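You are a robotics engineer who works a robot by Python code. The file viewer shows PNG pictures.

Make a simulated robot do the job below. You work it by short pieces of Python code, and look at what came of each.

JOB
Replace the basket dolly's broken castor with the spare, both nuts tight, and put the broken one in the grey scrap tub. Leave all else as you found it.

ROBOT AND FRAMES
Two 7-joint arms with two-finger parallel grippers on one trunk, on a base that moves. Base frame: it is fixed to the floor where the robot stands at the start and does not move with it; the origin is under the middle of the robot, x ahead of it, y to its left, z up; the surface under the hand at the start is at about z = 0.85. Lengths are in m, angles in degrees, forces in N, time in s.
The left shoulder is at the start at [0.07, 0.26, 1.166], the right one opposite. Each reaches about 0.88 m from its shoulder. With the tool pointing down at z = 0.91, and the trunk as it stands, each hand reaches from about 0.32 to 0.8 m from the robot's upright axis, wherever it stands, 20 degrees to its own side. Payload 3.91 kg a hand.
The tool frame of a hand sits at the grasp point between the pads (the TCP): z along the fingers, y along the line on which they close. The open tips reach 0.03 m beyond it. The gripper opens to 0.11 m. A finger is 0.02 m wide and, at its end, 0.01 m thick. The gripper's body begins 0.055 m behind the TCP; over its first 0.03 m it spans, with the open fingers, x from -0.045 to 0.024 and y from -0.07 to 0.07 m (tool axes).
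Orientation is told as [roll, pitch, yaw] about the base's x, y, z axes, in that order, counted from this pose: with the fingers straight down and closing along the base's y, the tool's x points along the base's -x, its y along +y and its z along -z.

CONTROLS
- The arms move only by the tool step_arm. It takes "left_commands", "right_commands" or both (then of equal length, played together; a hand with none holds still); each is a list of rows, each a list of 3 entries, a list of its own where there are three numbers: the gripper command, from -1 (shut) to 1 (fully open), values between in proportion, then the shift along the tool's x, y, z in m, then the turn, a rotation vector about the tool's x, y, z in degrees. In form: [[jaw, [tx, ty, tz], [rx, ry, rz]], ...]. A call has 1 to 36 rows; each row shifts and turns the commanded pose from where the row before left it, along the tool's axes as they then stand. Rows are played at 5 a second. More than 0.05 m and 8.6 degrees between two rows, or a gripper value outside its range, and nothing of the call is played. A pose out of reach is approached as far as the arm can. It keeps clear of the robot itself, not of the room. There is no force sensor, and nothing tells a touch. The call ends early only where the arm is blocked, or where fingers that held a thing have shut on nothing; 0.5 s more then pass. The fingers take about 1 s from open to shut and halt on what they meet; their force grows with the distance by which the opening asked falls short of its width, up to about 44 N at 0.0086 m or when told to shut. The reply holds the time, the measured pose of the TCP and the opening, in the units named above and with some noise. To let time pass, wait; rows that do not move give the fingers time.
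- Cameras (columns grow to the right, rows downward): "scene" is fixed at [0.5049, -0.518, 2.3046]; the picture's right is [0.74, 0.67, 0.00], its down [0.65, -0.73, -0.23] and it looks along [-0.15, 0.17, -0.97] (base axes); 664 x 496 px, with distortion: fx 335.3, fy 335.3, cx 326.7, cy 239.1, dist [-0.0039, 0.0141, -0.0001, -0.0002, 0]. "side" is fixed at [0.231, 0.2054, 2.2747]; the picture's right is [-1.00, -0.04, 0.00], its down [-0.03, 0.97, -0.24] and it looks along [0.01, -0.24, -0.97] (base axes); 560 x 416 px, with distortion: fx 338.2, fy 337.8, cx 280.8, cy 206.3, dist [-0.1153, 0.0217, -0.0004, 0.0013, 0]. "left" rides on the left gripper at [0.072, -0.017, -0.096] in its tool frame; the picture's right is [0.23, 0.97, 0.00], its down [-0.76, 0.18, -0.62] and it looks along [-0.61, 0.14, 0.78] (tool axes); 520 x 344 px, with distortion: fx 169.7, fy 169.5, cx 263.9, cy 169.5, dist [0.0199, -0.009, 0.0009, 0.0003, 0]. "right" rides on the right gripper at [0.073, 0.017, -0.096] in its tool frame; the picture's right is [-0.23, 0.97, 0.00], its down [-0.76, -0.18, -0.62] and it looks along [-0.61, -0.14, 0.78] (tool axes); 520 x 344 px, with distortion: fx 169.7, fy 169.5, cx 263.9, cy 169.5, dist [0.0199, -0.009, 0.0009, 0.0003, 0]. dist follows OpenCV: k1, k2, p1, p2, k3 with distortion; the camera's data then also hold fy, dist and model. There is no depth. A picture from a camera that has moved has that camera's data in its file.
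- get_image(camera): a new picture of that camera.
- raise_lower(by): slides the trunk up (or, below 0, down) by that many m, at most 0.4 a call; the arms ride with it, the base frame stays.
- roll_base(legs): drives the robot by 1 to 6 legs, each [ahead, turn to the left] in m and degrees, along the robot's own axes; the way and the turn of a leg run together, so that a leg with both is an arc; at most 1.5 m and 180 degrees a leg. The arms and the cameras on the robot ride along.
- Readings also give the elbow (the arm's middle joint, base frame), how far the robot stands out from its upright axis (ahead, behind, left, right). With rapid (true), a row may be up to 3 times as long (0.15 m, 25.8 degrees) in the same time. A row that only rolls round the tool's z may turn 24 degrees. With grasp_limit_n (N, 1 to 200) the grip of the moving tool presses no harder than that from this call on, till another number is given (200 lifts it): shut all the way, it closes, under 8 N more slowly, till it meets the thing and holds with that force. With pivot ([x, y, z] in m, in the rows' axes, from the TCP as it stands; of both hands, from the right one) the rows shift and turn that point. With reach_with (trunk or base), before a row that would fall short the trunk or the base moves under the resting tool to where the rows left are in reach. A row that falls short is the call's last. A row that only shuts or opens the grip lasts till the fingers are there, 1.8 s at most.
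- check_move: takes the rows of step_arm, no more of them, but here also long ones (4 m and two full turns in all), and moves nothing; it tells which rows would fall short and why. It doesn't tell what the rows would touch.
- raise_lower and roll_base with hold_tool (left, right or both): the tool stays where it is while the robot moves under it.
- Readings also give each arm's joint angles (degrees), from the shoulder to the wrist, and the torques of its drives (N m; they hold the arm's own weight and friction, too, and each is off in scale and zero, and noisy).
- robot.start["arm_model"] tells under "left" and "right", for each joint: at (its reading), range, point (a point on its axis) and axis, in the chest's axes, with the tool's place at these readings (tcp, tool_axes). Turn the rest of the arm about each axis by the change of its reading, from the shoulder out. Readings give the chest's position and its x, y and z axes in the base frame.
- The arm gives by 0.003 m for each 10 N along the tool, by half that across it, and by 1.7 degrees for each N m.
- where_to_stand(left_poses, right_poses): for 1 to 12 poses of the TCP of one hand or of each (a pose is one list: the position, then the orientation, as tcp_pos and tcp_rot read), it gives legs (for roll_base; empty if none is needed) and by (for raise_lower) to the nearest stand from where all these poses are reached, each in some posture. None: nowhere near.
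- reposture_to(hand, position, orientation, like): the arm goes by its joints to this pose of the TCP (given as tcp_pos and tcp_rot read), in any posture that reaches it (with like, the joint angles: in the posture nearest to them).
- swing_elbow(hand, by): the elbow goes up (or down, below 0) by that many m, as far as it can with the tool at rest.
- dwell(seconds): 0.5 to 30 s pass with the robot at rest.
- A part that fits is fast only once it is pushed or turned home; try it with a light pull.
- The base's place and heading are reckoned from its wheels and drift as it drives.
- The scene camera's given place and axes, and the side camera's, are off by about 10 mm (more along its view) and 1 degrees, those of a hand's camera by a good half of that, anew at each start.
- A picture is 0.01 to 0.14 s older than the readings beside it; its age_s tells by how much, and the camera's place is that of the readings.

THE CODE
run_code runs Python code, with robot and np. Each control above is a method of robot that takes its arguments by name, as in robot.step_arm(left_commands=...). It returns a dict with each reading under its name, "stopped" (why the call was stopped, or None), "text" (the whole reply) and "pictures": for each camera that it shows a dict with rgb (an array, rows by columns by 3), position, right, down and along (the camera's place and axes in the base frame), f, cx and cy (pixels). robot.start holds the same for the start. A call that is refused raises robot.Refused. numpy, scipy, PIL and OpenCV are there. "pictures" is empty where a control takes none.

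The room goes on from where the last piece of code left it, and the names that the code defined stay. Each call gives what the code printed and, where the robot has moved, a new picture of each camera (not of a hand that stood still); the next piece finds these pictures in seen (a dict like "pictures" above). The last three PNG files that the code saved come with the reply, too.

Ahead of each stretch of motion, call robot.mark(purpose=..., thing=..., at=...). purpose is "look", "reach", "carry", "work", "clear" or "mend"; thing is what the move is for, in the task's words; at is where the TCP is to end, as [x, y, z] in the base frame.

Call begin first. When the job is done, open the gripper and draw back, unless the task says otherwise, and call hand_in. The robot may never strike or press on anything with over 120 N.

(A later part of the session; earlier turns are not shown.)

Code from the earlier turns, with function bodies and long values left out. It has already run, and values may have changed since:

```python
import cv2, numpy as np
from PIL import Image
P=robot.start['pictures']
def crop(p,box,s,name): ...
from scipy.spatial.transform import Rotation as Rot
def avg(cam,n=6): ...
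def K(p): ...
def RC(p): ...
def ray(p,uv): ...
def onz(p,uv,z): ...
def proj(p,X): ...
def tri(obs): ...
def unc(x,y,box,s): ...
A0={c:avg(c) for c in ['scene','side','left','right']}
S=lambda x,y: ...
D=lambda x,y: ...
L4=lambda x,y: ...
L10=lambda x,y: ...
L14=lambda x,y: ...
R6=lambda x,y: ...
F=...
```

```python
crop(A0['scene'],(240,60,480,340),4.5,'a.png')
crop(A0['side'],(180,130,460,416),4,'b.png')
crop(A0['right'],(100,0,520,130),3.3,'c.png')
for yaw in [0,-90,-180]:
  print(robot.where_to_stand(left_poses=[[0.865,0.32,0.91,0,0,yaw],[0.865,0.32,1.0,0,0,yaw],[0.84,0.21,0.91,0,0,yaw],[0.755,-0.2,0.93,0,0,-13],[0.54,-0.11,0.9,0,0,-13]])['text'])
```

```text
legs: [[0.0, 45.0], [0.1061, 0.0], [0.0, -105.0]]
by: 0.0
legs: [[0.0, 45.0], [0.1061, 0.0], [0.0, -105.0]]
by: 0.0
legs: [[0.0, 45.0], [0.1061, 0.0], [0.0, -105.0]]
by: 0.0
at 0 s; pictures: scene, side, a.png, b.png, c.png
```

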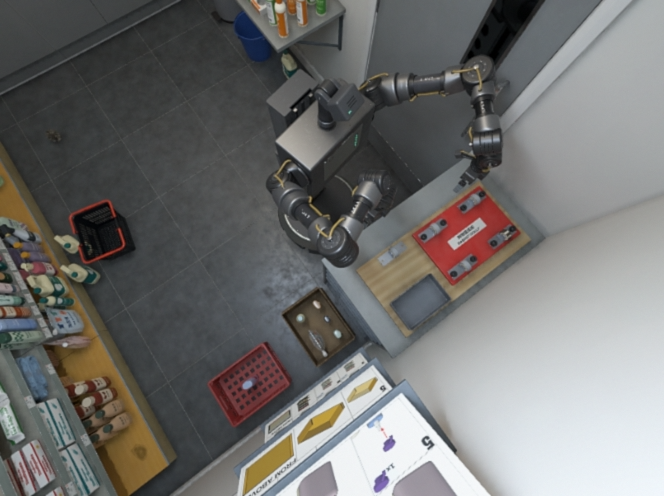

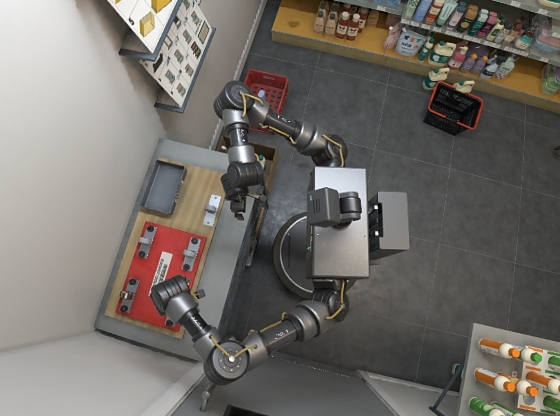

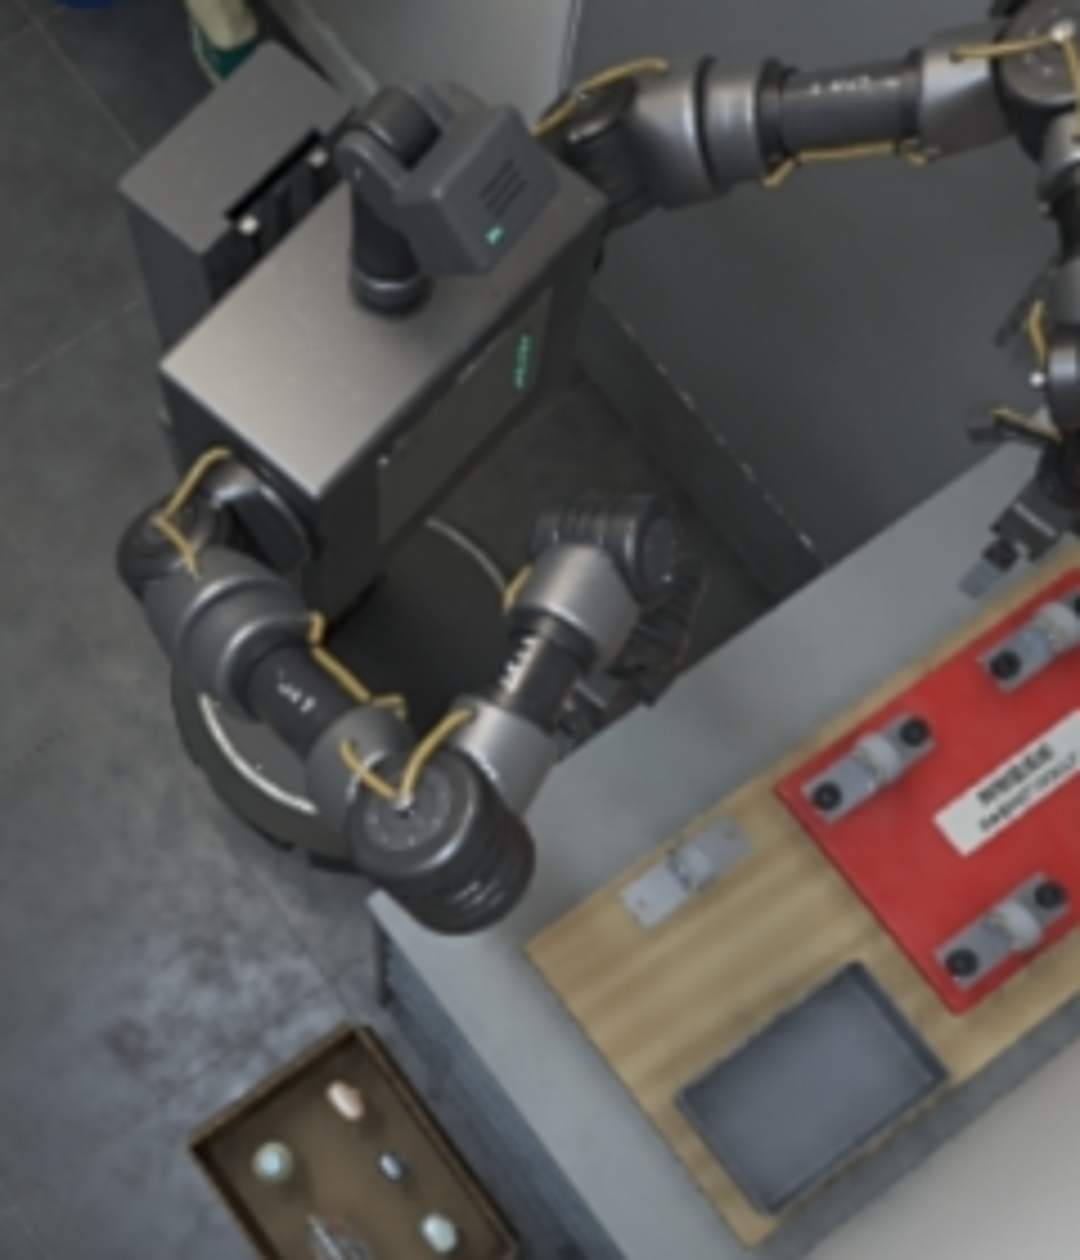

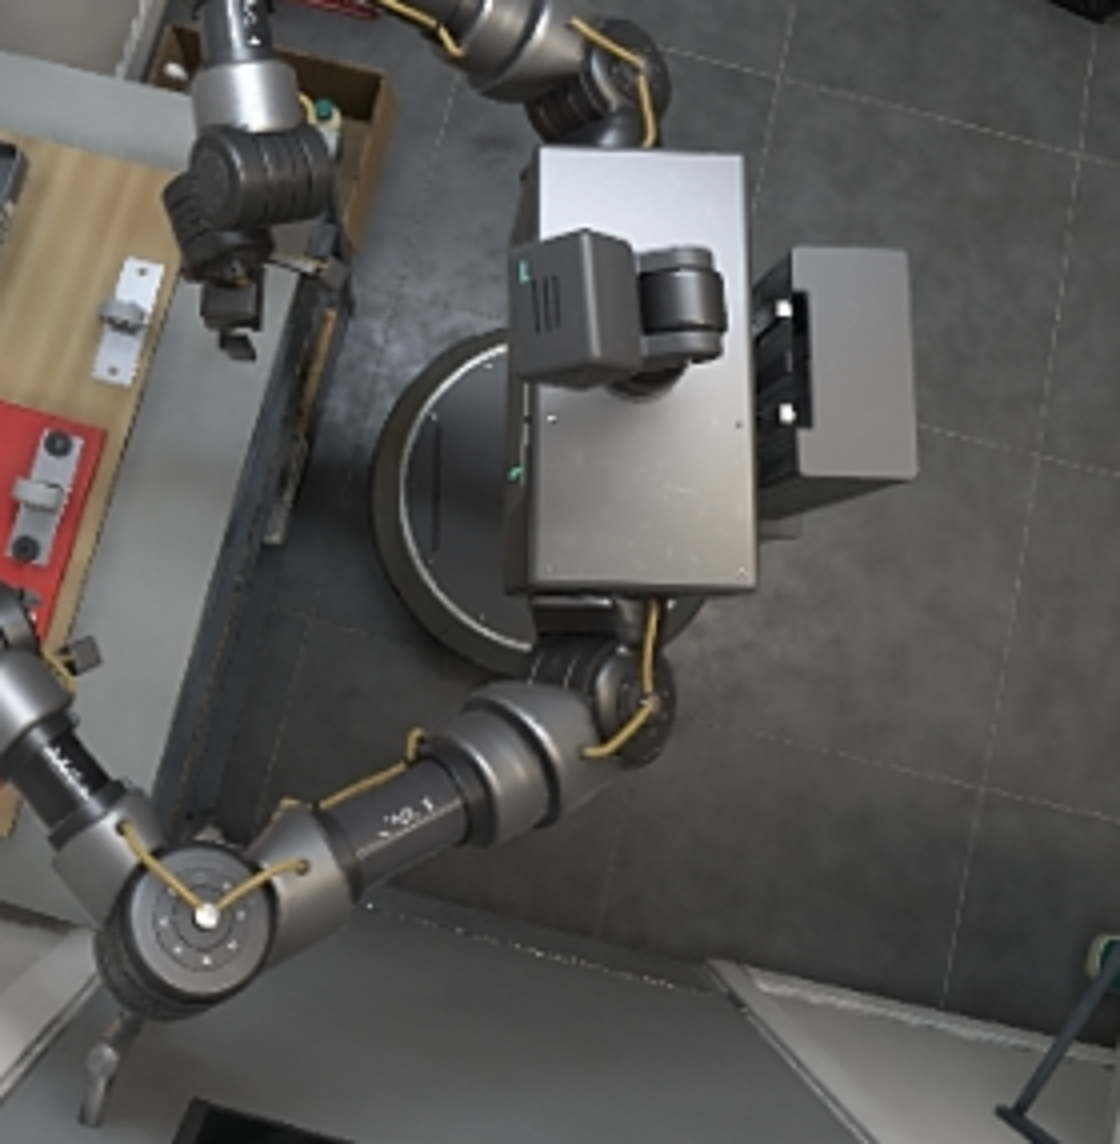

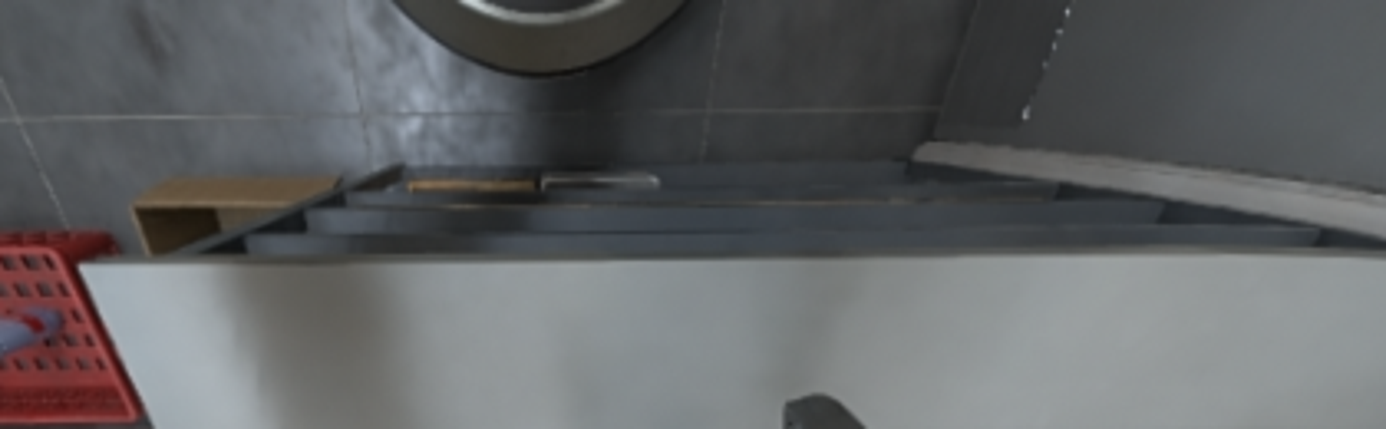

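```python
for xy in [(78,264),(700,260),(1380,254)]:
    print('edge',onz(A0['right'],unc(*xy,(100,0),3.3),0.85).round(3))
for xy in [(400,163),(912,160),(935,138),(975,5)]:
    print('floor',onz(A0['right'],unc(*xy,(100,0),3.3),0.0).round(3))
for z in [0.05,0.15,0.25]:
    print('base',onz(A0['right'],unc(540,77,(100,0),3.3),z).round(3),onz(A0['side'],unc(370,500,(180,130),4),z).round(3))
print('tray',onz(A0['right'],unc(600,172,(100,0),3.3),0.12).round(3),onz(A0['side'],unc(285,540,(180,130),4),0.12).round(3))
print('handle',tri([(A0['side'],unc(100,1060,(180,130),4)),(A0['scene'],unc(432,328,(400,0),4))]))
AM=robot.start['arm_model']
def fk(q,side='left'):
    m=AM[side]; R=np.eye(3);t=np.zeros(3);pts=[]
    for i in range(7):
        p=np.array(m['point'][i]);a=np.array(m['axis'][i]);a/=np.linalg.norm(a)
        pts.append(R@p+t)
        Ri=Rot.from_rotvec(a*np.radians(q[i]-m['at'][i])).as_matrix()
        t=t+R@(p-Ri@p);R=R@Ri
    return R@np.array(m['tcp'])+t,R@np.array(m['tool_axes']).T,pts
R0=np.diag([-1.,1,-1])
def Rrpy(r): return Rot.from_euler('xyz',r,degrees=True).as_matrix()@R0
from scipy.optimize import least_squares
def ik(pos,yaw,base,cz,q0=None,side='left',free7=True):
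    Rb=Rot.from_euler('z',base[2],degrees=True).as_matrix()
    p=Rb.T@(np.array(pos)-[base[0],base[1],cz]);Rt=Rb.T@Rrpy([0,0,yaw])
    rg=np.array(AM[side]['range'],float)
    if free7: rg[6]=[-1000,1000]
    q0=np.array(AM[side]['at'] if q0 is None else q0,float);q0=np.clip(q0,rg[:,0]+.01,rg[:,1]-.01)
    def f(q):
        a,R,_=fk(q,side); return np.r_[(a-p)*1000,Rot.from_matrix(R@Rt.T).as_rotvec()*300,(q-q0)[:6]*0.003]
    s=least_squares(f,q0,bounds=(rg[:,0],rg[:,1]))
    return s.x.round(1),np.linalg.norm(s.fun[:6]).round(2),(Rb@fk(s.x,side)[2][3]+[base[0],base[1],cz]).round(3)
T={'B2':[0.865,0.32,0.91],'B2up':[0.865,0.32,1.0],'B1':[0.84,0.21,0.91],'tub':[0.755,-0.2,0.92],'spare':[0.54,-0.11,0.9],'spareup':[0.54,-0.11,1.02]}
for base in [(0.1,-0.02,-25),(0.11,-0.03,-35),(0.12,0,-35),(0.12,0,-45)]:
  for cz in [1.166,1.07]:
    print(base,cz)
    for k,v in T.items(): print('  ',k,*ik(v,-13,base,cz))
```

```text
edge [ 0.312 -0.336  0.85 ]
edge [ 0.387 -0.002  0.85 ]
edge [0.466 0.365 0.85 ]
floor [ 0.319 -0.328  0.   ]
floor [0.516 0.535 0.   ]
floor [0.493 0.567 0.   ]
floor [0.332 0.595 0.   ]
base [ 0.266 -0.066  0.05 ] [ 0.296 -0.012  0.05 ]
base [ 0.269 -0.066  0.15 ] [ 0.293 -0.002  0.15 ]
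base [ 0.273 -0.067  0.25 ] [0.29  0.008 0.25 ]
tray [ 0.399 -0.     0.12 ] [0.425 0.064 0.12 ]
handle (array([0.43699375, 0.51010635, 1.27301477]), [array([-1.3,  0.5]), array([-1.2, -0.1])])
(0.1, -0.02, -25) 1.166
   B2 [ 106.    49.3 -134.6   48.9  -71.5   28.8  102.3] 0.0 [0.623 0.324 1.218]
   B2up [ 116.    45.4 -141.3   44.6  -80.4   35.2   96. ] 0.0 [0.619 0.307 1.267]
   B1 [ 107.7   46.9 -128.2   67.7  -71.1   20.5  122.2] 0.0 [0.627 0.308 1.232]
   tub [ 102.6   -4.1 -131.1   46.5  -65.9   37.4  156.1] 0.0 [ 0.588 -0.016  1.228]
   spare [ 105.2   14.  -111.8  117.1  -67.4    5.2  203.3] 0.0 [0.63  0.09  1.253]
   spareup [ 119.1   16.2 -104.7  118.   -71.2   21.7  203.8] 0.0 [0.603 0.117 1.34 ]
(0.1, -0.02, -25) 1.07
   B2 [ 116.6   44.9 -142.2   44.1  -80.8   36.1   95.5] 0.0 [0.618 0.305 1.174]
   B2up [ 128.1   43.7 -147.    48.3  -84.    37.4   96.1] 23.14 [0.596 0.311 1.226]
   B1 [ 118.2   44.5 -129.8   65.   -81.2   25.9  117.5] 0.0 [0.616 0.3   1.188]
   tub [ 112.6   -6.4 -137.1   46.1  -67.8   49.9  154.9] 0.0 [ 0.567 -0.02   1.193]
   spare [ 116.4   15.8 -106.   118.5  -70.4   18.3  204.3] 0.0 [0.61  0.111 1.228]
   spareup [ 129.3   16.7 -100.6  112.3  -76.1   35.2  198.4] 0.0 [0.57  0.135 1.301]
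(0.11, -0.03, -35) 1.166
   B2 [ 117.    70.9 -134.2   61.   -77.8   16.4  100.5] 0.0 [0.631 0.351 1.213]
   B2up [ 133.5   65.9 -147.    59.1  -84.    22.2   98.1] 7.96 [0.626 0.339 1.264]
   B1 [ 116.7   67.4 -130.6   80.5  -76.2   12.4  123. ] 0.0 [0.641 0.331 1.223]
   tub [ 105.1   18.7 -120.6   72.6  -69.5   21.2  166. ] 0.0 [0.665 0.016 1.247]
   spare [ 106.2   25.8 -113.4  131.   -68.3    0.7  214.4] 0.0 [0.677 0.06  1.253]
   spareup [ 122.1   28.4 -106.1  132.3  -70.7   20.6  215.5] 0.0 [0.649 0.097 1.344]
(0.11, -0.03, -35) 1.07
   B2 [ 133.7   65.6 -147.    58.8  -84.    22.3   98. ] 11.94 [0.626 0.338 1.17 ]
   B2up [ 138.9   62.3 -147.    56.1  -84.    22.6   97.8] 68.37 [0.623 0.328 1.197]
   B1 [ 134.2   63.  -140.6   79.4  -84.    19.9  120.9] 0.0 [0.63  0.324 1.185]
   tub [ 114.4   17.4 -120.    70.7  -76.8   29.2  162.5] 0.0 [0.647 0.018 1.209]
   spare [ 119.1   27.9 -107.5  132.8  -70.1   16.5  215.9] 0.0 [0.656 0.089 1.231]
   spareup [ 133.3   29.2 -101.4  126.4  -75.1   36.2  210.2] 0.0 [0.616 0.126 1.302]
(0.12, 0, -35) 1.166
   B2 [ 118.    71.4 -132.7   68.7  -78.1   13.8  107.4] 0.0 [0.639 0.383 1.214]
   B2up [ 136.2   66.1 -147.    67.4  -84.    20.8  105.7] 4.14 [0.632 0.373 1.27 ]
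   B1 [ 116.2   65.7 -129.7   84.9  -75.4   11.8  129. ] 0.0 [0.656 0.351 1.227]
   tub [ 104.5   14.  -120.9   68.4  -69.4   23.   166.7] 0.0 [0.663 0.017 1.244]
   spare [ 105.7   20.9 -112.4  127.3  -68.     1.9  215.8] 0.0 [0.678 0.059 1.253]
   spareup [ 121.    23.5 -105.   128.4  -70.5   20.8  216.7] 0.0 [0.653 0.095 1.344]
(0.12, 0, -35) 1.07
   B2 [ 136.4   65.7 -147.    67.1  -84.    21.   105.6] 8.02 [0.632 0.371 1.176]
   B2up [ 141.1   61.8 -147.    63.9  -84.    22.8  105.4] 63.31 [0.629 0.358 1.204]
   B1 [ 132.4   62.  -137.    83.9  -84.    19.2  127. ] 0.0 [0.644 0.347 1.186]
   tub [ 113.7   12.6 -120.6   66.2  -76.5   31.1  163.1] 0.0 [0.645 0.019 1.207]
   spare [ 118.    23.1 -106.4  129.   -69.9   16.9  217.2] 0.0 [0.659 0.087 1.231]
   spareup [ 131.8   24.5 -100.4  122.6  -74.9   35.8  211.5] 0.0 [0.622 0.124 1.304]
(0.12, 0, -45) 1.166
   B2 [  7.6  95.3 -15.6  72.1 -84.    7.5 103.4] 0.01 [0.639 0.383 1.197]
   B2up [ 133.6   75.2 -147.    50.2  -84.    17.7   92.9] 76.52 [0.68  0.319 1.225]
   B1 [ 141.1   83.2 -147.    89.8  -84.     5.3  126. ] 1.29 [0.659 0.357 1.198]
   tub [ 107.4   31.1 -120.9   84.1  -69.8   16.9  174. ] 0.0 [0.707 0.025 1.252]
   spare [ 106.9   32.  -114.7  137.7  -69.1   -1.5  224.3] 0.0 [0.708 0.03  1.251]
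   spareup [ 124.4   34.8 -107.3  139.1  -70.6   20.5  225.6] 0.0 [0.684 0.075 1.344]
(0.12, 0, -45) 1.07
   B2 [ 133.6   74.7 -147.    49.5  -84.    18.    92.6] 80.2 [0.68  0.317 1.131]
   B2up [ 136.9   69.6 -147.    41.9  -84.    19.    89.1] 134.08 [0.685 0.296 1.16 ]
   B1 [ 142.    73.6 -147.    82.4  -84.    14.1  124.9] 58.12 [0.675 0.32  1.151]
   tub [ 117.1   30.  -119.8   82.7  -77.8   25.   171.2] 0.0 [0.69  0.032 1.212]
   spare [ 121.    34.3 -108.7  139.7  -70.2   16.   226. ] 0.0 [0.69  0.065 1.231]
   spareup [ 136.3   35.7 -102.4  132.9  -74.9   37.6  220.1] 0.0 [0.654 0.111 1.3  ]
at 0 s; pictures: none, as the robot has not moved
```

```python
RB=lambda x,y:(A0['right'],unc(x,y,(410,140),10)); LC=lambda x,y:(A0['left'],unc(x,y,(0,0),10))
G={'N1':(F['N1'],'nut'),'N2':(F['N2'],'nut'),'N3':(F['N3']+[RB(337,346)],'nut'),'N4':(F['N4']+[RB(828,343)],'nut'),'B1':(F['B1'],'nut'),'B2':(F['B2'],'nut'),
'C1':([S(568,570),D(301,492)],'nut'),'C2':([S(665,494),D(256,621),L4(708,745)],'nut'),
'holeL':([LC(630,297)]+F['holeL'][1:],'sp'),'holeR':(F['holeR'],'sp'),'spc1':([LC(700,162),R6(741,174)],'sp'),'spc2':([LC(748,497),R6(728,268)],'sp'),
'wood':(F['wood'],'w'),'wood2':(F['wood2']+[RB(1090,30)],'w'),'wood3':(F['wood3'],'w'),'wood4':([S(330,888),D(343,137)],'w'),
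'tub1':(F['tub1'],'t'),'tub2':(F['tub2'],'t'),'tub3':(F['tub3'],'t'),'tub4':(F['tub4'],'t')}
cams=['scene','side','left','right'];lev=['nut','sp','w','t'];names=list(G)
def adj(p,d):
    q=dict(p);R=RC(p);Rn=R@Rot.from_rotvec(d[3:6]).as_matrix()
    q['position']=p['position']+R@d[:3];q['right'],q['down'],q['along']=Rn.T;return q
def res(x):
    C={id(A0[c]):adj(A0[c],x[6*i:6*i+6]) for i,c in enumerate(cams)};z=dict(zip(lev,x[24:28]));r=[]
    for i,n in enumerate(names):
        X=np.r_[x[28+2*i:30+2*i],z[G[n][1]]]
        for p,uv in G[n][0]: r+=list((proj(C[id(p)],X)[0]-uv)/(1.5 if G[n][1]=='t' else .35))
    for i in range(4):
        k=1 if i<2 else .55
        r+=list(x[6*i:6*i+3]/(.007*k))+list(x[6*i+3:6*i+6]/(np.radians(.7)*k))
    r.append((z['sp']-z['w']-.003)/.001)
    return np.array(r)
x0=np.r_[np.zeros(24),.89,.86,.856,.9,np.concatenate([tri(G[n][0])[0][:2] for n in names])]
s=least_squares(res,x0,loss='soft_l1');x=s.x;BA0=x.copy()
print(s.cost,dict(zip(lev,x[24:28].round(4))))
for i,c in enumerate(cams):print(c,(x[6*i:6*i+3]*1000).round(1),np.degrees(x[6*i+3:6*i+6]).round(2))
W={n:x[28+2*i:30+2*i] for i,n in enumerate(names)}
for n in W:print(n,W[n].round(4))
for a,b in [('N1','N2'),('N3','N4'),('B1','B2'),('holeR','holeL'),('N1','N4')]:
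    d=W[b]-W[a];print(a,b,np.linalg.norm(d).round(4),np.degrees(np.arctan2(-d[0],d[1])).round(2))
T={'B2':[*W['B2'],0.91],'B2up':[*W['B2'],0.99],'B1':[*W['B1'],0.91],'tub':[0.755,-0.2,0.92],'tubup':[0.755,-0.2,1.0],'spare':[0.54,-0.11,0.9]}
for Lg,th in [(0.06,-25),(0.06,-30),(0.06,-35),(0.06,-40)]:
    t=np.radians(th);base=(-.002+Lg*np.sin(t)/t,Lg*(1-np.cos(t))/t,th)
    print(base)
    for k,v in T.items(): print('  ',k,*ik(v,-13,base,1.166))
```

```text
20.390579375624124 {'nut': np.float64(0.9055), 'sp': np.float64(0.8715), 'w': np.float64(0.8682), 't': np.float64(0.9111)}
scene [ 3.4 -6.6 -3.8] [0.78 0.27 0.1 ]
side [3.3 1.3 1.3] [-0.37  0.25 -0.15]
left [-0.7 -1.  -0.4] [ 0.09 -0.2   0.51]
right [-0.4  1.3  1.8] [ 0.08  0.31 -0.17]
N1 [0.5829 0.037 ]
N2 [0.6075 0.1451]
N3 [0.632  0.2595]
N4 [0.6557 0.3668]
B1 [0.8257 0.2158]
B2 [0.8494 0.3237]
C1 [ 0.7754 -0.0064]
C2 [0.7986 0.1028]
holeL [ 0.5391 -0.0474]
holeR [ 0.5173 -0.1557]
spc1 [ 0.5199 -0.0307]
spc2 [ 0.5626 -0.04  ]
wood [ 0.4579 -0.2617]
wood2 [0.6097 0.4309]
wood3 [0.948  0.3564]
wood4 [ 0.7938 -0.337 ]
tub1 [ 0.6998 -0.0711]
tub2 [ 0.6546 -0.2794]
tub3 [ 0.7818 -0.3059]
tub4 [ 0.8282 -0.0992]
N1 N2 0.1109 -12.85
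N3 N4 0.1099 -12.43
B1 B2 0.1104 -12.41
holeR holeL 0.1104 -11.42
N1 N4 0.3378 -12.45
(np.float64(0.05611418258295335), np.float64(-0.01288360410249806), -25)
   B2 [ 101.8   40.6 -147.    34.4  -65.4   44.8  101.4] 0.0 [0.597 0.279 1.202]
   B2up [ 106.8   37.4 -147.    25.5  -80.6   47.3   87.6] 6.1 [0.597 0.261 1.231]
   B1 [ 104.9   41.2 -130.6   54.7  -70.7   26.5  116. ] 0.0 [0.595 0.279 1.224]
   tub [  98.2  -10.7 -147.    28.   -60.4   53.8  152.2] 9.12 [ 0.527 -0.041  1.193]
   tubup [ 106.8  -10.2 -147.    32.   -64.2   58.1  150.6] 14.07 [ 0.521 -0.035  1.248]
   spare [ 105.1   15.3 -113.3  108.5  -67.3    7.9  193.8] 0.0 [0.589 0.105 1.251]
(np.float64(0.055295779513082316), np.float64(-0.015352357850242066), -30)
   B2 [ 105.4   51.  -141.8   40.4  -69.7   36.    98.6] 0.0 [0.604 0.294 1.21 ]
   B2up [ 111.5   46.3 -147.    31.3  -81.2   42.5   87.9] 0.0 [0.606 0.269 1.242]
   B1 [ 108.1   51.  -130.5   61.5  -71.9   22.3  117. ] 0.0 [0.602 0.292 1.227]
   tub [ 102.    -0.9 -142.    40.6  -60.2   46.2  155.6] 0.0 [ 0.558 -0.034  1.221]
   tubup [ 109.7   -2.7 -147.    40.5  -62.3   55.7  154.3] 0.0 [ 0.543 -0.037  1.269]
   spare [ 105.8   22.  -114.3  114.5  -67.5    6.   197.6] 0.0 [0.608 0.099 1.252]
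(np.float64(0.05433744405326119), np.float64(-0.017763127878530748), -35)
   B2 [ 109.1   60.7 -138.8   44.1  -73.4   29.2   95.7] 0.0 [0.608 0.303 1.21 ]
   B2up [ 119.2   56.4 -147.    39.2  -82.1   34.5   89.2] 0.0 [0.606 0.287 1.252]
   B1 [ 112.1   60.3 -131.7   66.3  -73.7   18.6  116.7] 0.0 [0.606 0.301 1.225]
   tub [ 102.7   11.  -129.    50.   -68.6   32.6  152.9] 0.0 [ 0.593 -0.018  1.23 ]
   tubup [ 110.5    8.9 -132.9   48.4  -73.3   41.   149.9] 0.0 [ 0.577 -0.022  1.279]
   spare [ 106.6   28.7 -115.5  120.2  -67.9    4.1  201.1] 0.0 [0.625 0.092 1.252]
(np.float64(0.05324352573751175), np.float64(-0.020106999004373138), -40)
   B2 [ 114.1   69.6 -138.4   45.8  -76.9   23.6   92.4] 0.0 [0.61  0.306 1.207]
   B2up [ 126.9   66.1 -147.    43.   -84.    25.8   88.4] 9.57 [0.607 0.297 1.247]
   B1 [ 117.    69.5 -132.6   69.3  -77.2   14.5  114.9] 0.0 [0.609 0.306 1.217]
   tub [ 104.2   21.9 -124.9   60.7  -70.1   25.7  156.3] 0.0 [ 0.62  -0.003  1.238]
   tubup [ 111.9   20.2 -126.2   58.8  -76.5   32.   152.8] 0.0 [ 0.607 -0.005  1.285]
   spare [ 107.7   35.6 -117.   125.7  -68.4    2.4  204.2] 0.0 [0.641 0.085 1.251]
at 0 s; pictures: none, as the robot has not moved
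```

```python
robot.mark(purpose='reach',thing='first nut of the broken castor',at=[0.826,0.216,0.92])
r=robot.roll_base(legs=[[0.06,-35]])
print(r['text'])
```

```text
clock: 2.2
left_tcp_pos: [0.6572, -0.1245, 1.0997]
left_tcp_rot: [0.0, 0.0, -35.4]
left_opening: 0.1098
left_joint angles: [126.1, 27.4, -115.1, 89.5, -83.8, 31.6, 146.7]
left_joint torques: [17.31, -1.21, 9.33, -2.84, 0.12, -0.01, -0.2]
left_elbow: [0.5867, 0.1088, 1.3602]
right_tcp_pos: [0.3122, -0.3075, 1.0999]
right_tcp_rot: [0.0, 0.0, -35.4]
right_opening: 0.11
right_joint angles: [120.8, 15.6, -84.1, 124.5, -83.7, 32.3, -157.8]
right_joint torques: [18.71, 0.25, 10.13, -3.3, -0.1, 0.19, 0.14]
right_elbow: [0.1817, -0.5156, 1.3578]
trunk travel left (down, up): [-0.676, 0.264]
robot x, y, heading: [0.0598, -0.0203, -35.3]
stands out: [0.606, 0.284, 0.491, 0.399]
chest position: [0.0568, -0.016, 1.1663]
chest axes: [[0.8148, -0.5798, 0.0005], [0.5798, 0.8148, -0.0008], [0.0, 0.0009, 1.0]]
at 2 s; pictures: scene, right, left, side
```

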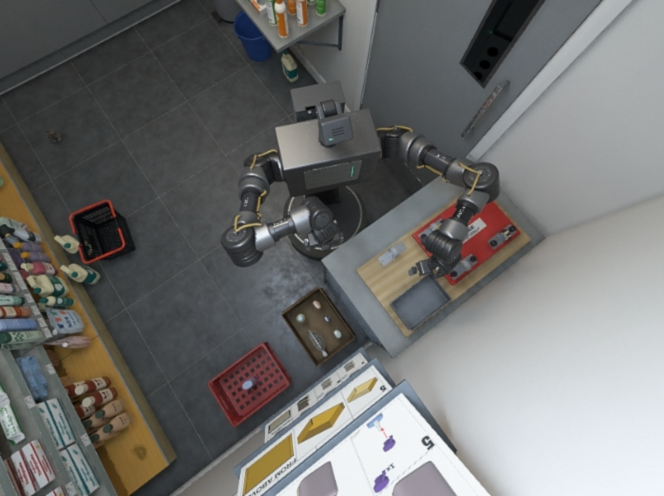

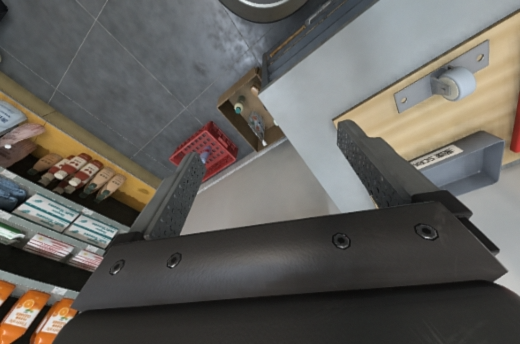

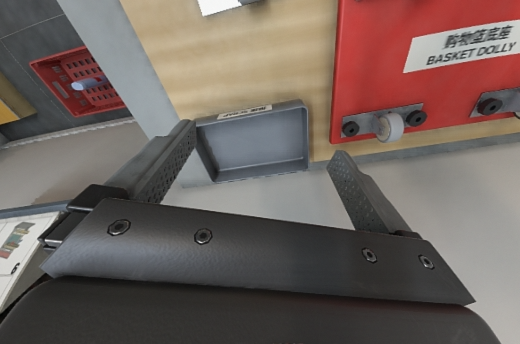

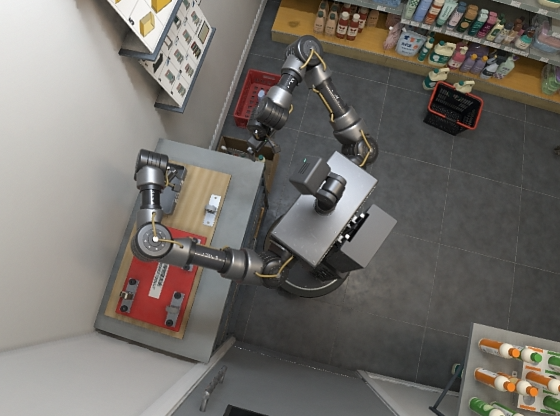

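```python
V={}
def snap(name,n=4):
    p=avg('left',n);p['tcp']=np.array(last['left_tcp_pos']);p['rot']=np.array(last['left_tcp_rot']);p['cmd']=(cmd['pos'].copy(),cmd['yaw']);p['open']=last['left_opening'];V[name]=p;return p
last=r
cmd={'pos':np.array(r['left_tcp_pos']),'yaw':r['left_tcp_rot'][2],'jaw':1.0}
snap('v0');VR1=avg('right',4)
def jw(w): return float(np.clip(w/0.11*2-1,-1,1))
def rows_for(wps):
    rows=[];p=cmd['pos'].copy();y=cmd['yaw']
    for q,yy,j in wps:
        d=Rrpy([0,0,y]).T@(np.array(q)-p)
        rows.append([float(j),[float(a) for a in d],[0.,0.,float(-(yy-y))]]);p=np.array(q,float);y=yy
    return rows
def show(r):
    print('t',r['clock'],'stop',r['stopped'],'pos',r['left_tcp_pos'],'rot',r['left_tcp_rot'],'open',r['left_opening'],'| cmd',cmd['pos'].round(4),round(cmd['yaw'],1),'\n   q',r['left_joint angles'],'tau',r['left_joint torques'])
def play(wps,quiet=False,**kw):
    global last
    r=robot.step_arm(left_commands=rows_for(wps),**kw);last=r
    cmd['pos']=np.array(wps[-1][0],float);cmd['yaw']=wps[-1][1];cmd['jaw']=wps[-1][2]
    if not quiet: show(r)
    if r['stopped']: print(r['text']); raise RuntimeError('stopped')
    return r
def seg(pos=None,yaw=None,jaw=None,n=5,frm=None,ease=True):
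    p0,y0,j0=frm if frm else (cmd['pos'],cmd['yaw'],cmd['jaw'])
    p0=np.array(p0,float);p1=p0 if pos is None else np.array(pos,float);y1=y0 if yaw is None else yaw;j1=j0 if jaw is None else jaw
    out=[]
    for i in range(1,n+1):
        t=i/n;s=(0.5*t+0.5*(3*t*t-2*t**3)) if ease else t
        out.append((p0+(p1-p0)*s,y0+(y1-y0)*t,j1))
    return out
w=seg([0.75,0.07,1.05],-155,jw(0.07),8,ease=False)
w2=seg([0.826,0.216,1.0],-275,jw(0.05),8,frm=w[-1],ease=False)
print(robot.check_move(left_commands=rows_for(w+w2))['text'])
robot.mark(purpose='reach',thing='first nut of the broken castor',at=[0.826,0.216,0.92])
play(w);snap('v1');play(w2);snap('v2')
crop(V['v1'],(0,0,520,260),2.6,'a.png');crop(V['v2'],(0,0,520,260),2.6,'b.png');crop(V['v0'],(0,0,520,260),2.6,'c.png')
```

```text
every row is in reach
Traceback (most recent call last):
  File "code8", line 35, in <module>
    play(w);snap('v1');play(w2);snap('v2')
    ~~~~^^^
  File "code8", line 18, in play
    r=robot.step_arm(left_commands=rows_for(wps),**kw);last=r
Refused: row 1 steps farther than a row can; nothing moved
at 2 s; pictures: scene, side
```

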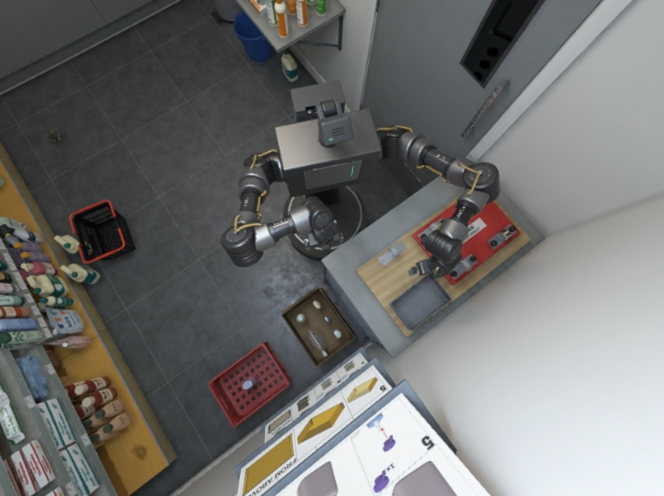

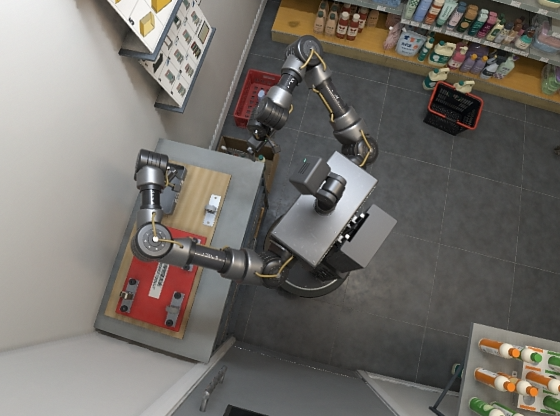

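```python
w=seg([0.75,0.07,1.05],-155,jw(0.07),14,ease=False)
w2=seg([0.826,0.216,1.0],-275,jw(0.05),14,frm=w[-1],ease=False)
robot.mark(purpose='reach',thing='first nut of the broken castor',at=[0.826,0.216,0.92])
play(w);snap('v1');play(w2);snap('v2')
crop(V['v1'],(0,0,520,260),2.6,'a.png');crop(V['v2'],(0,0,520,260),2.6,'b.png');crop(V['v0'],(0,0,520,260),2.6,'c.png')
```

```text
t 5.7 stop None pos [0.7502, 0.0699, 1.0512] rot [-0.1, -0.1, -155.1] open 0.0698 | cmd [0.75 0.07 1.05] -155.0 
   q [137.0, 45.7, -143.9, 91.2, -73.0, 30.5, 5.3] tau [14.92, -6.09, 9.0, -2.96, -0.1, -0.1, -0.22]
t 9.1 stop None pos [0.8275, 0.2151, 0.9988] rot [0.1, 0.0, 84.8] open 0.0499 | cmd [0.826 0.216 1.   ] -275.0 
   q [129.5, 55.6, -147.8, 67.2, -76.6, 28.5, -145.7] tau [14.42, -7.55, 8.05, -2.51, 0.01, -0.12, -0.17]
at 9 s; pictures: scene, left, side, a.png, b.png, c.png
```

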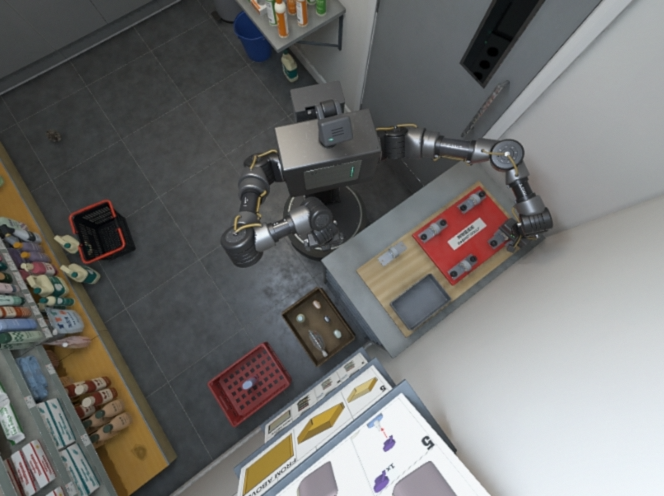

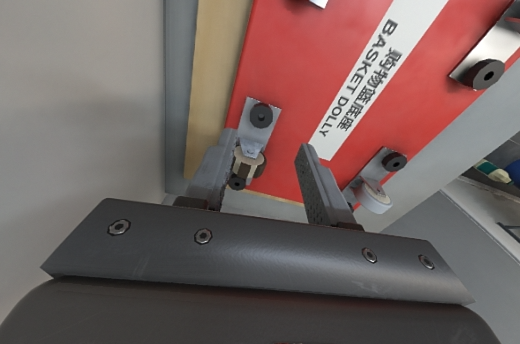

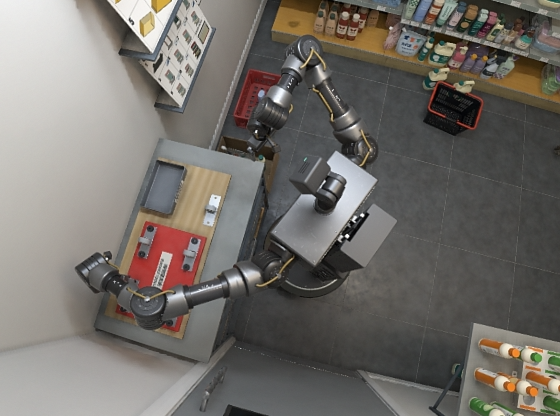

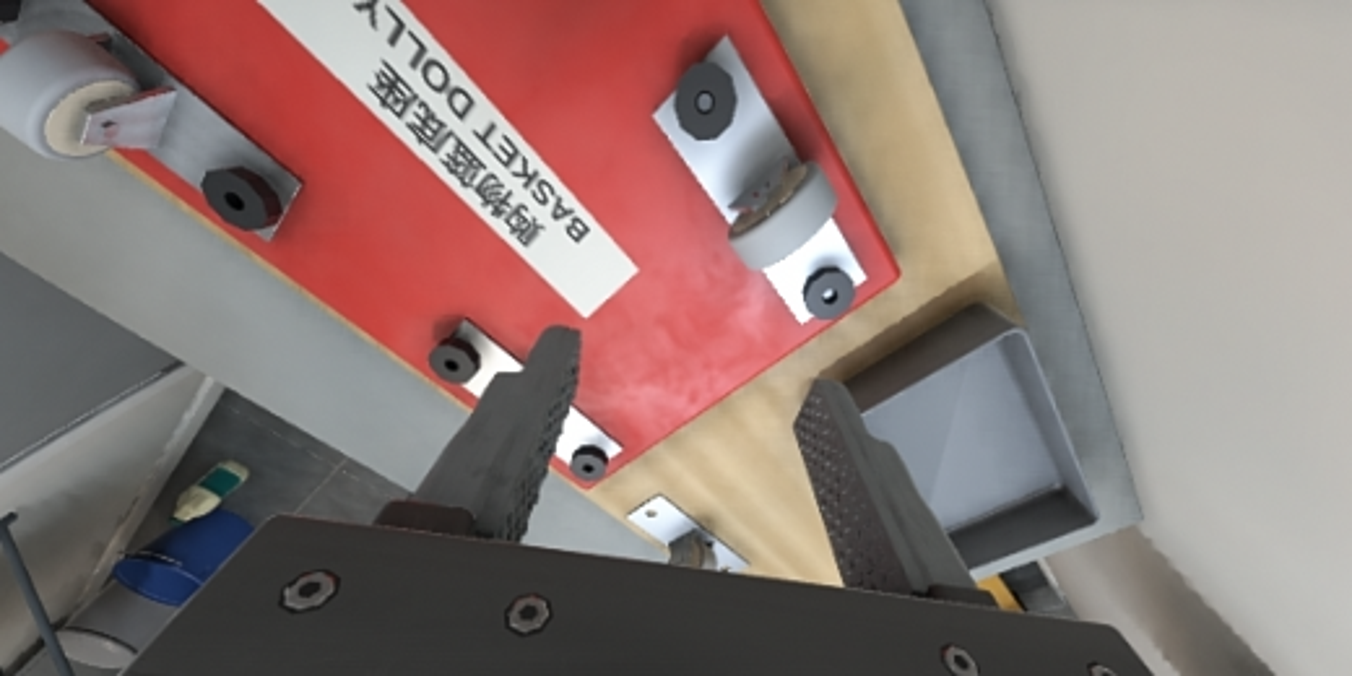

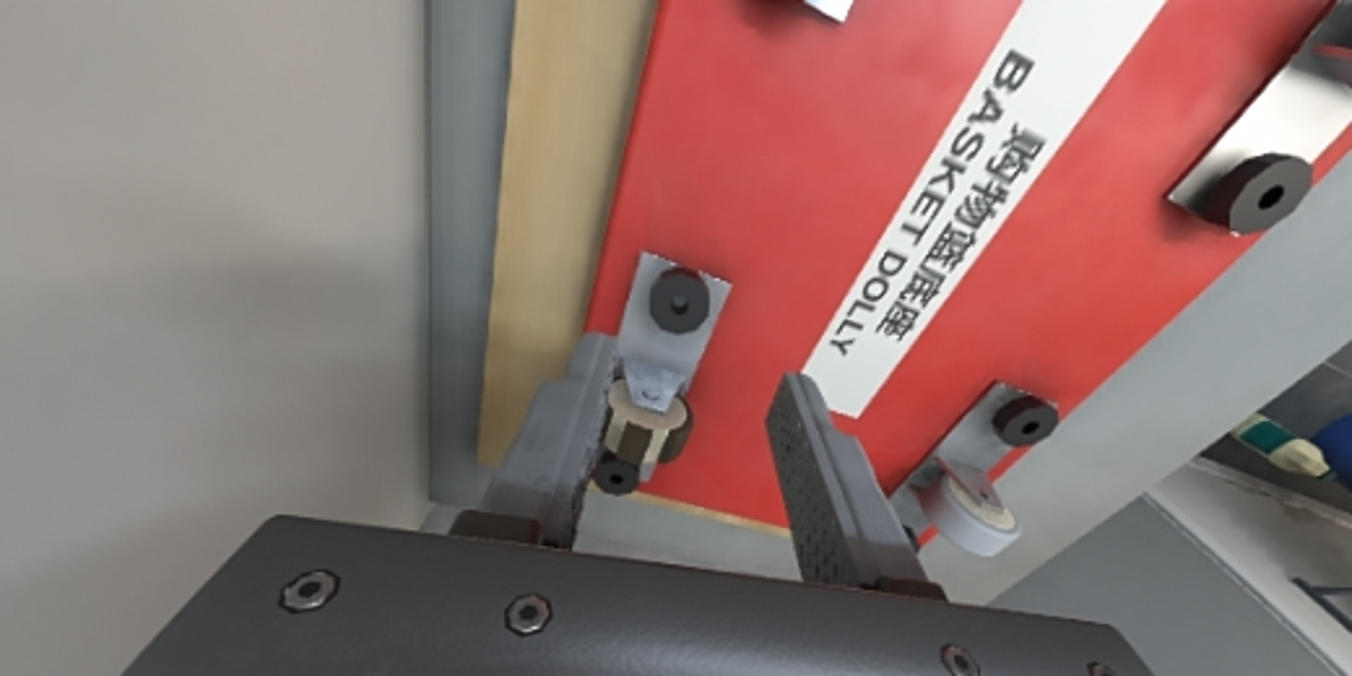

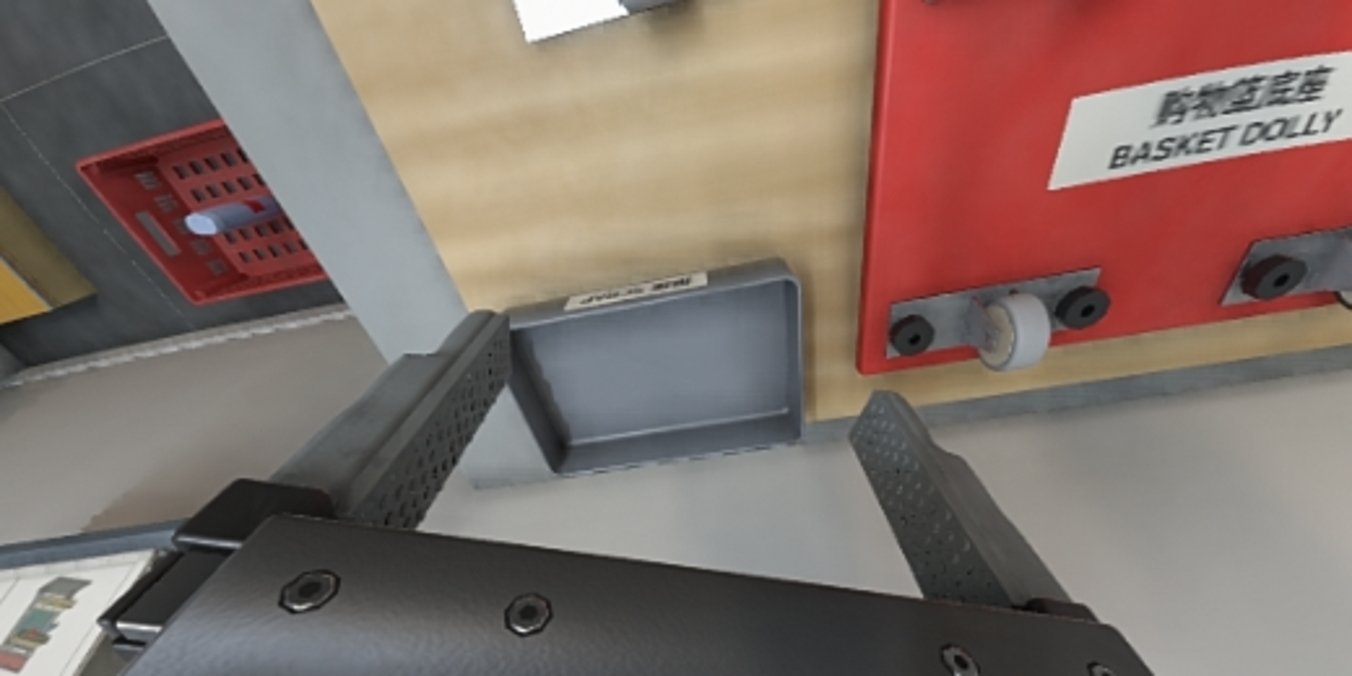

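```python
U=lambda v,x,y:(v,np.array(unc(x,y,(0,0),2.6)))
H={'C2':([U('v0',1088,310),U('v1',704,102)],'nut'),'C1':([U('v0',915,340),U('v1',829,294)],'nut'),'B1':([U('v0',1282,279),U('v2',679,304)],'nut'),
'N2':([U('v1',451,364),U('v2',1271,197)],'nut'),'N3':([U('v1',234,201),U('v2',1032,426)],'nut'),
'lab1':([U('v0',1047,190),U('v1',638,270)],'deck'),'lab2':([U('v0',1073,98),U('v1',586,318)],'deck'),
'pC2a':([U('v0',1100,268),U('v1',653,115),U('v2',843,22)],'pl'),'pC1a':([U('v0',891,304),U('v1',803,323)],'pl'),'pC1b':([U('v0',887,358),U('v1',867,277)],'pl'),
'pN2':([U('v1',467,319),U('v2',1168,198)],'pl'),'pN3':([U('v1',302,183),U('v2',998,381)],'pl'),'pN3b':([U('v1',270,241),U('v2',1058,405)],'pl')}
def fitH(H,lev,z0):
    names=list(H);nl=len(lev)
    def res(x):
        z=dict(zip(lev,x[6:6+nl]));r=[];C={v:adj(V[v],x[:6]) for v in V}
        for i,n in enumerate(names):
            X=np.r_[x[6+nl+2*i:8+nl+2*i],z[H[n][1]]]
            for v,uv in H[n][0]: r+=list((proj(C[v],X)[0]-uv)/.35)
        r+=list(x[:3]/.004)+list(x[3:6]/np.radians(.4));return np.array(r)
    x0=np.r_[np.zeros(6),z0,np.concatenate([tri([(V[v],uv) for v,uv in H[n][0]])[0][:2] for n in names])]
    s=least_squares(res,x0,loss='soft_l1');x=s.x;sd=np.sqrt(np.diag(np.linalg.inv(s.jac.T@s.jac)))
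    print(s.cost,(x[:3]*1000).round(1),np.degrees(x[3:6]).round(2),x[6:6+nl].round(4),(sd[:3]*1000).round(1),np.degrees(sd[3:6]).round(2))
    for i,n in enumerate(names):print(n,x[6+nl+2*i:8+nl+2*i].round(4))
    return x
xh=fitH(H,['nut','deck','pl'],[.905,.886,.889]);CAL=xh[:6]
crop(V['v2'],(215,85,325,200),9,'a.png');crop(V['v1'],(235,5,345,130),8,'b.png');crop(V['v1'],(0,0,130,100),9,'c.png')
```

```text
11.857596729383433 [-2.6  3.6  2.6] [ 0.11 -0.33  0.38] [0.9005 0.8806 0.8839] [0.6 3.5 4.3] [0.24 0.08 0.09]
C2 [0.8076 0.1056]
C1 [ 0.7845 -0.0042]
B1 [0.8336 0.2216]
N2 [0.6098 0.1488]
N3 [0.6349 0.2656]
lab1 [0.7239 0.0862]
lab2 [0.679  0.0961]
pC2a [0.789  0.1212]
pC1a [ 0.7604 -0.0126]
pC1b [ 0.803  -0.0211]
pN2 [0.6341 0.1555]
pN3 [0.6548 0.2487]
pN3b [0.6125 0.2581]
at 9 s; pictures: a.png, b.png, c.png
```

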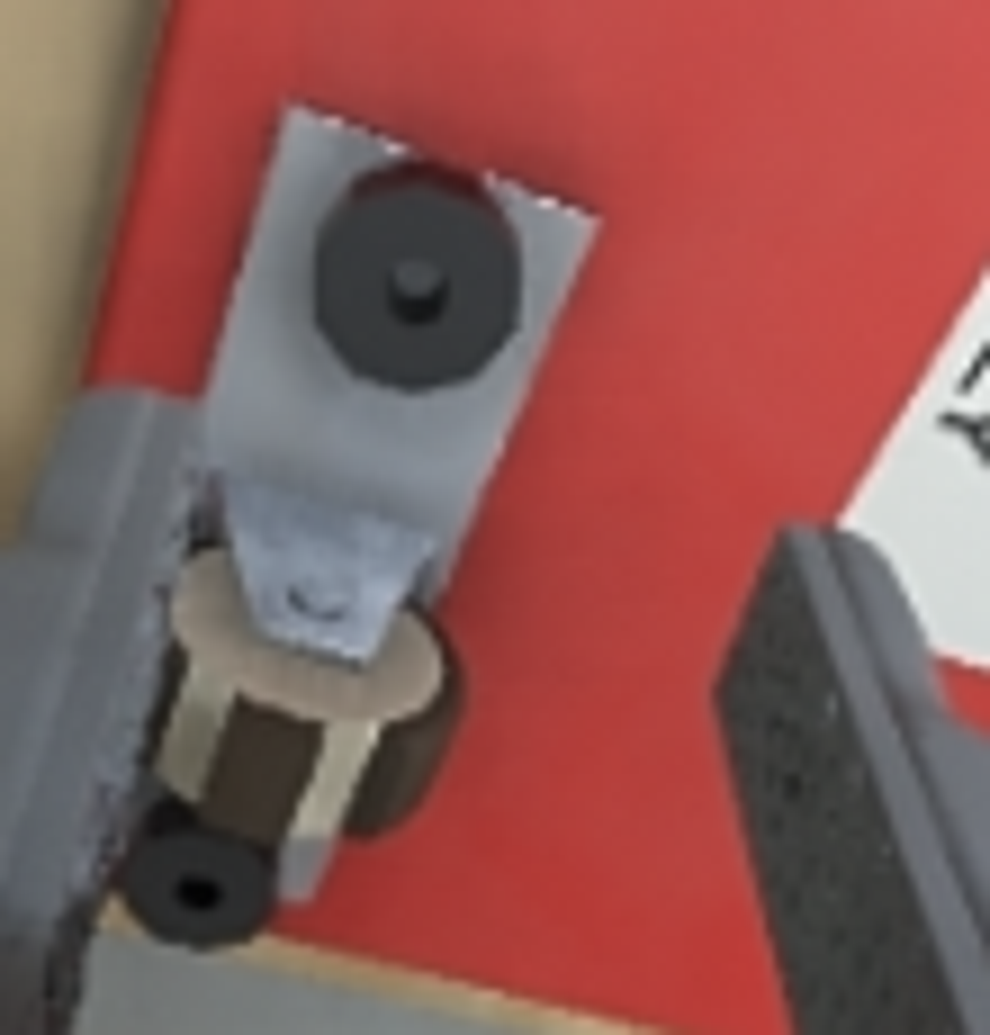

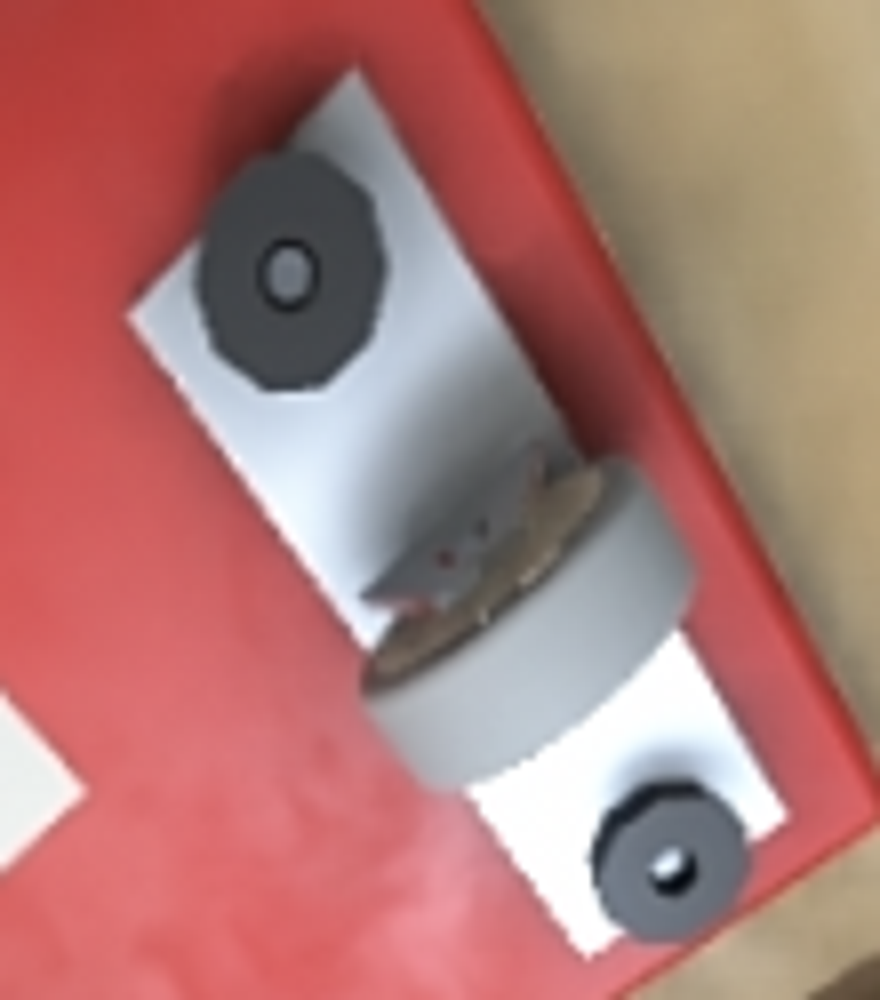

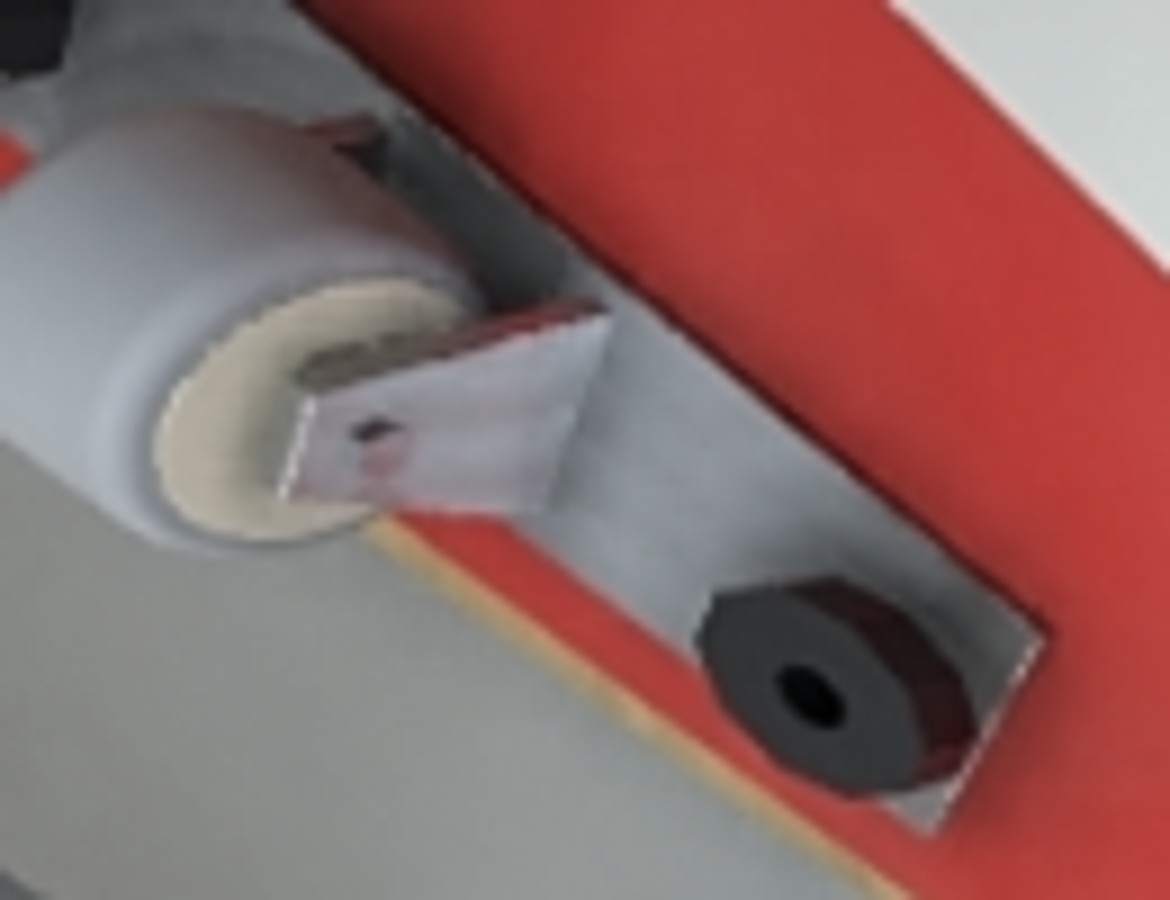

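```python
def tool2w(p,X): return p['tcp']+Rrpy(p['rot'])@np.array(X)
def overlay(p,polys,box,s,name=None,cal=None,col=(0,255,0),gain=1.0):
    q=adj(p,CAL if cal is None else cal)
    rgb=p['rgb'] if gain==1 else (255*(p['rgb']/255.)**(1/gain)).astype(np.uint8)
    im=Image.fromarray(rgb).crop(box);im=np.array(im.resize((int(im.width*s),int(im.height*s)),Image.BICUBIC))
    for P_ in polys:
        uv=(proj(q,P_)-box[:2]+.5)*s-.5
        if len(uv)==1: cv2.drawMarker(im,tuple(int(round(a)) for a in uv[0]),col,cv2.MARKER_CROSS,9,1)
        else: cv2.polylines(im,[np.round(uv*16).astype(np.int32)],True,col,1,cv2.LINE_AA,4)
    if name: Image.fromarray(im).save(name)
    return im
def fingers(p): 
    o=p['open']/2
    return [np.array([tool2w(p,[a,sg*o,b]) for a,b in [(-.01,.03),(.01,.03),(.01,0),(-.01,0)]]) for sg in (-1,1)]
for v,n in zip(['v0','v1','v2'],'abc'):
    overlay(V[v],fingers(V[v]),(160,105,370,205),7,n+'.png',gain=1.3)
```

```text
at 9 s; pictures: a.png, b.png, c.png
```

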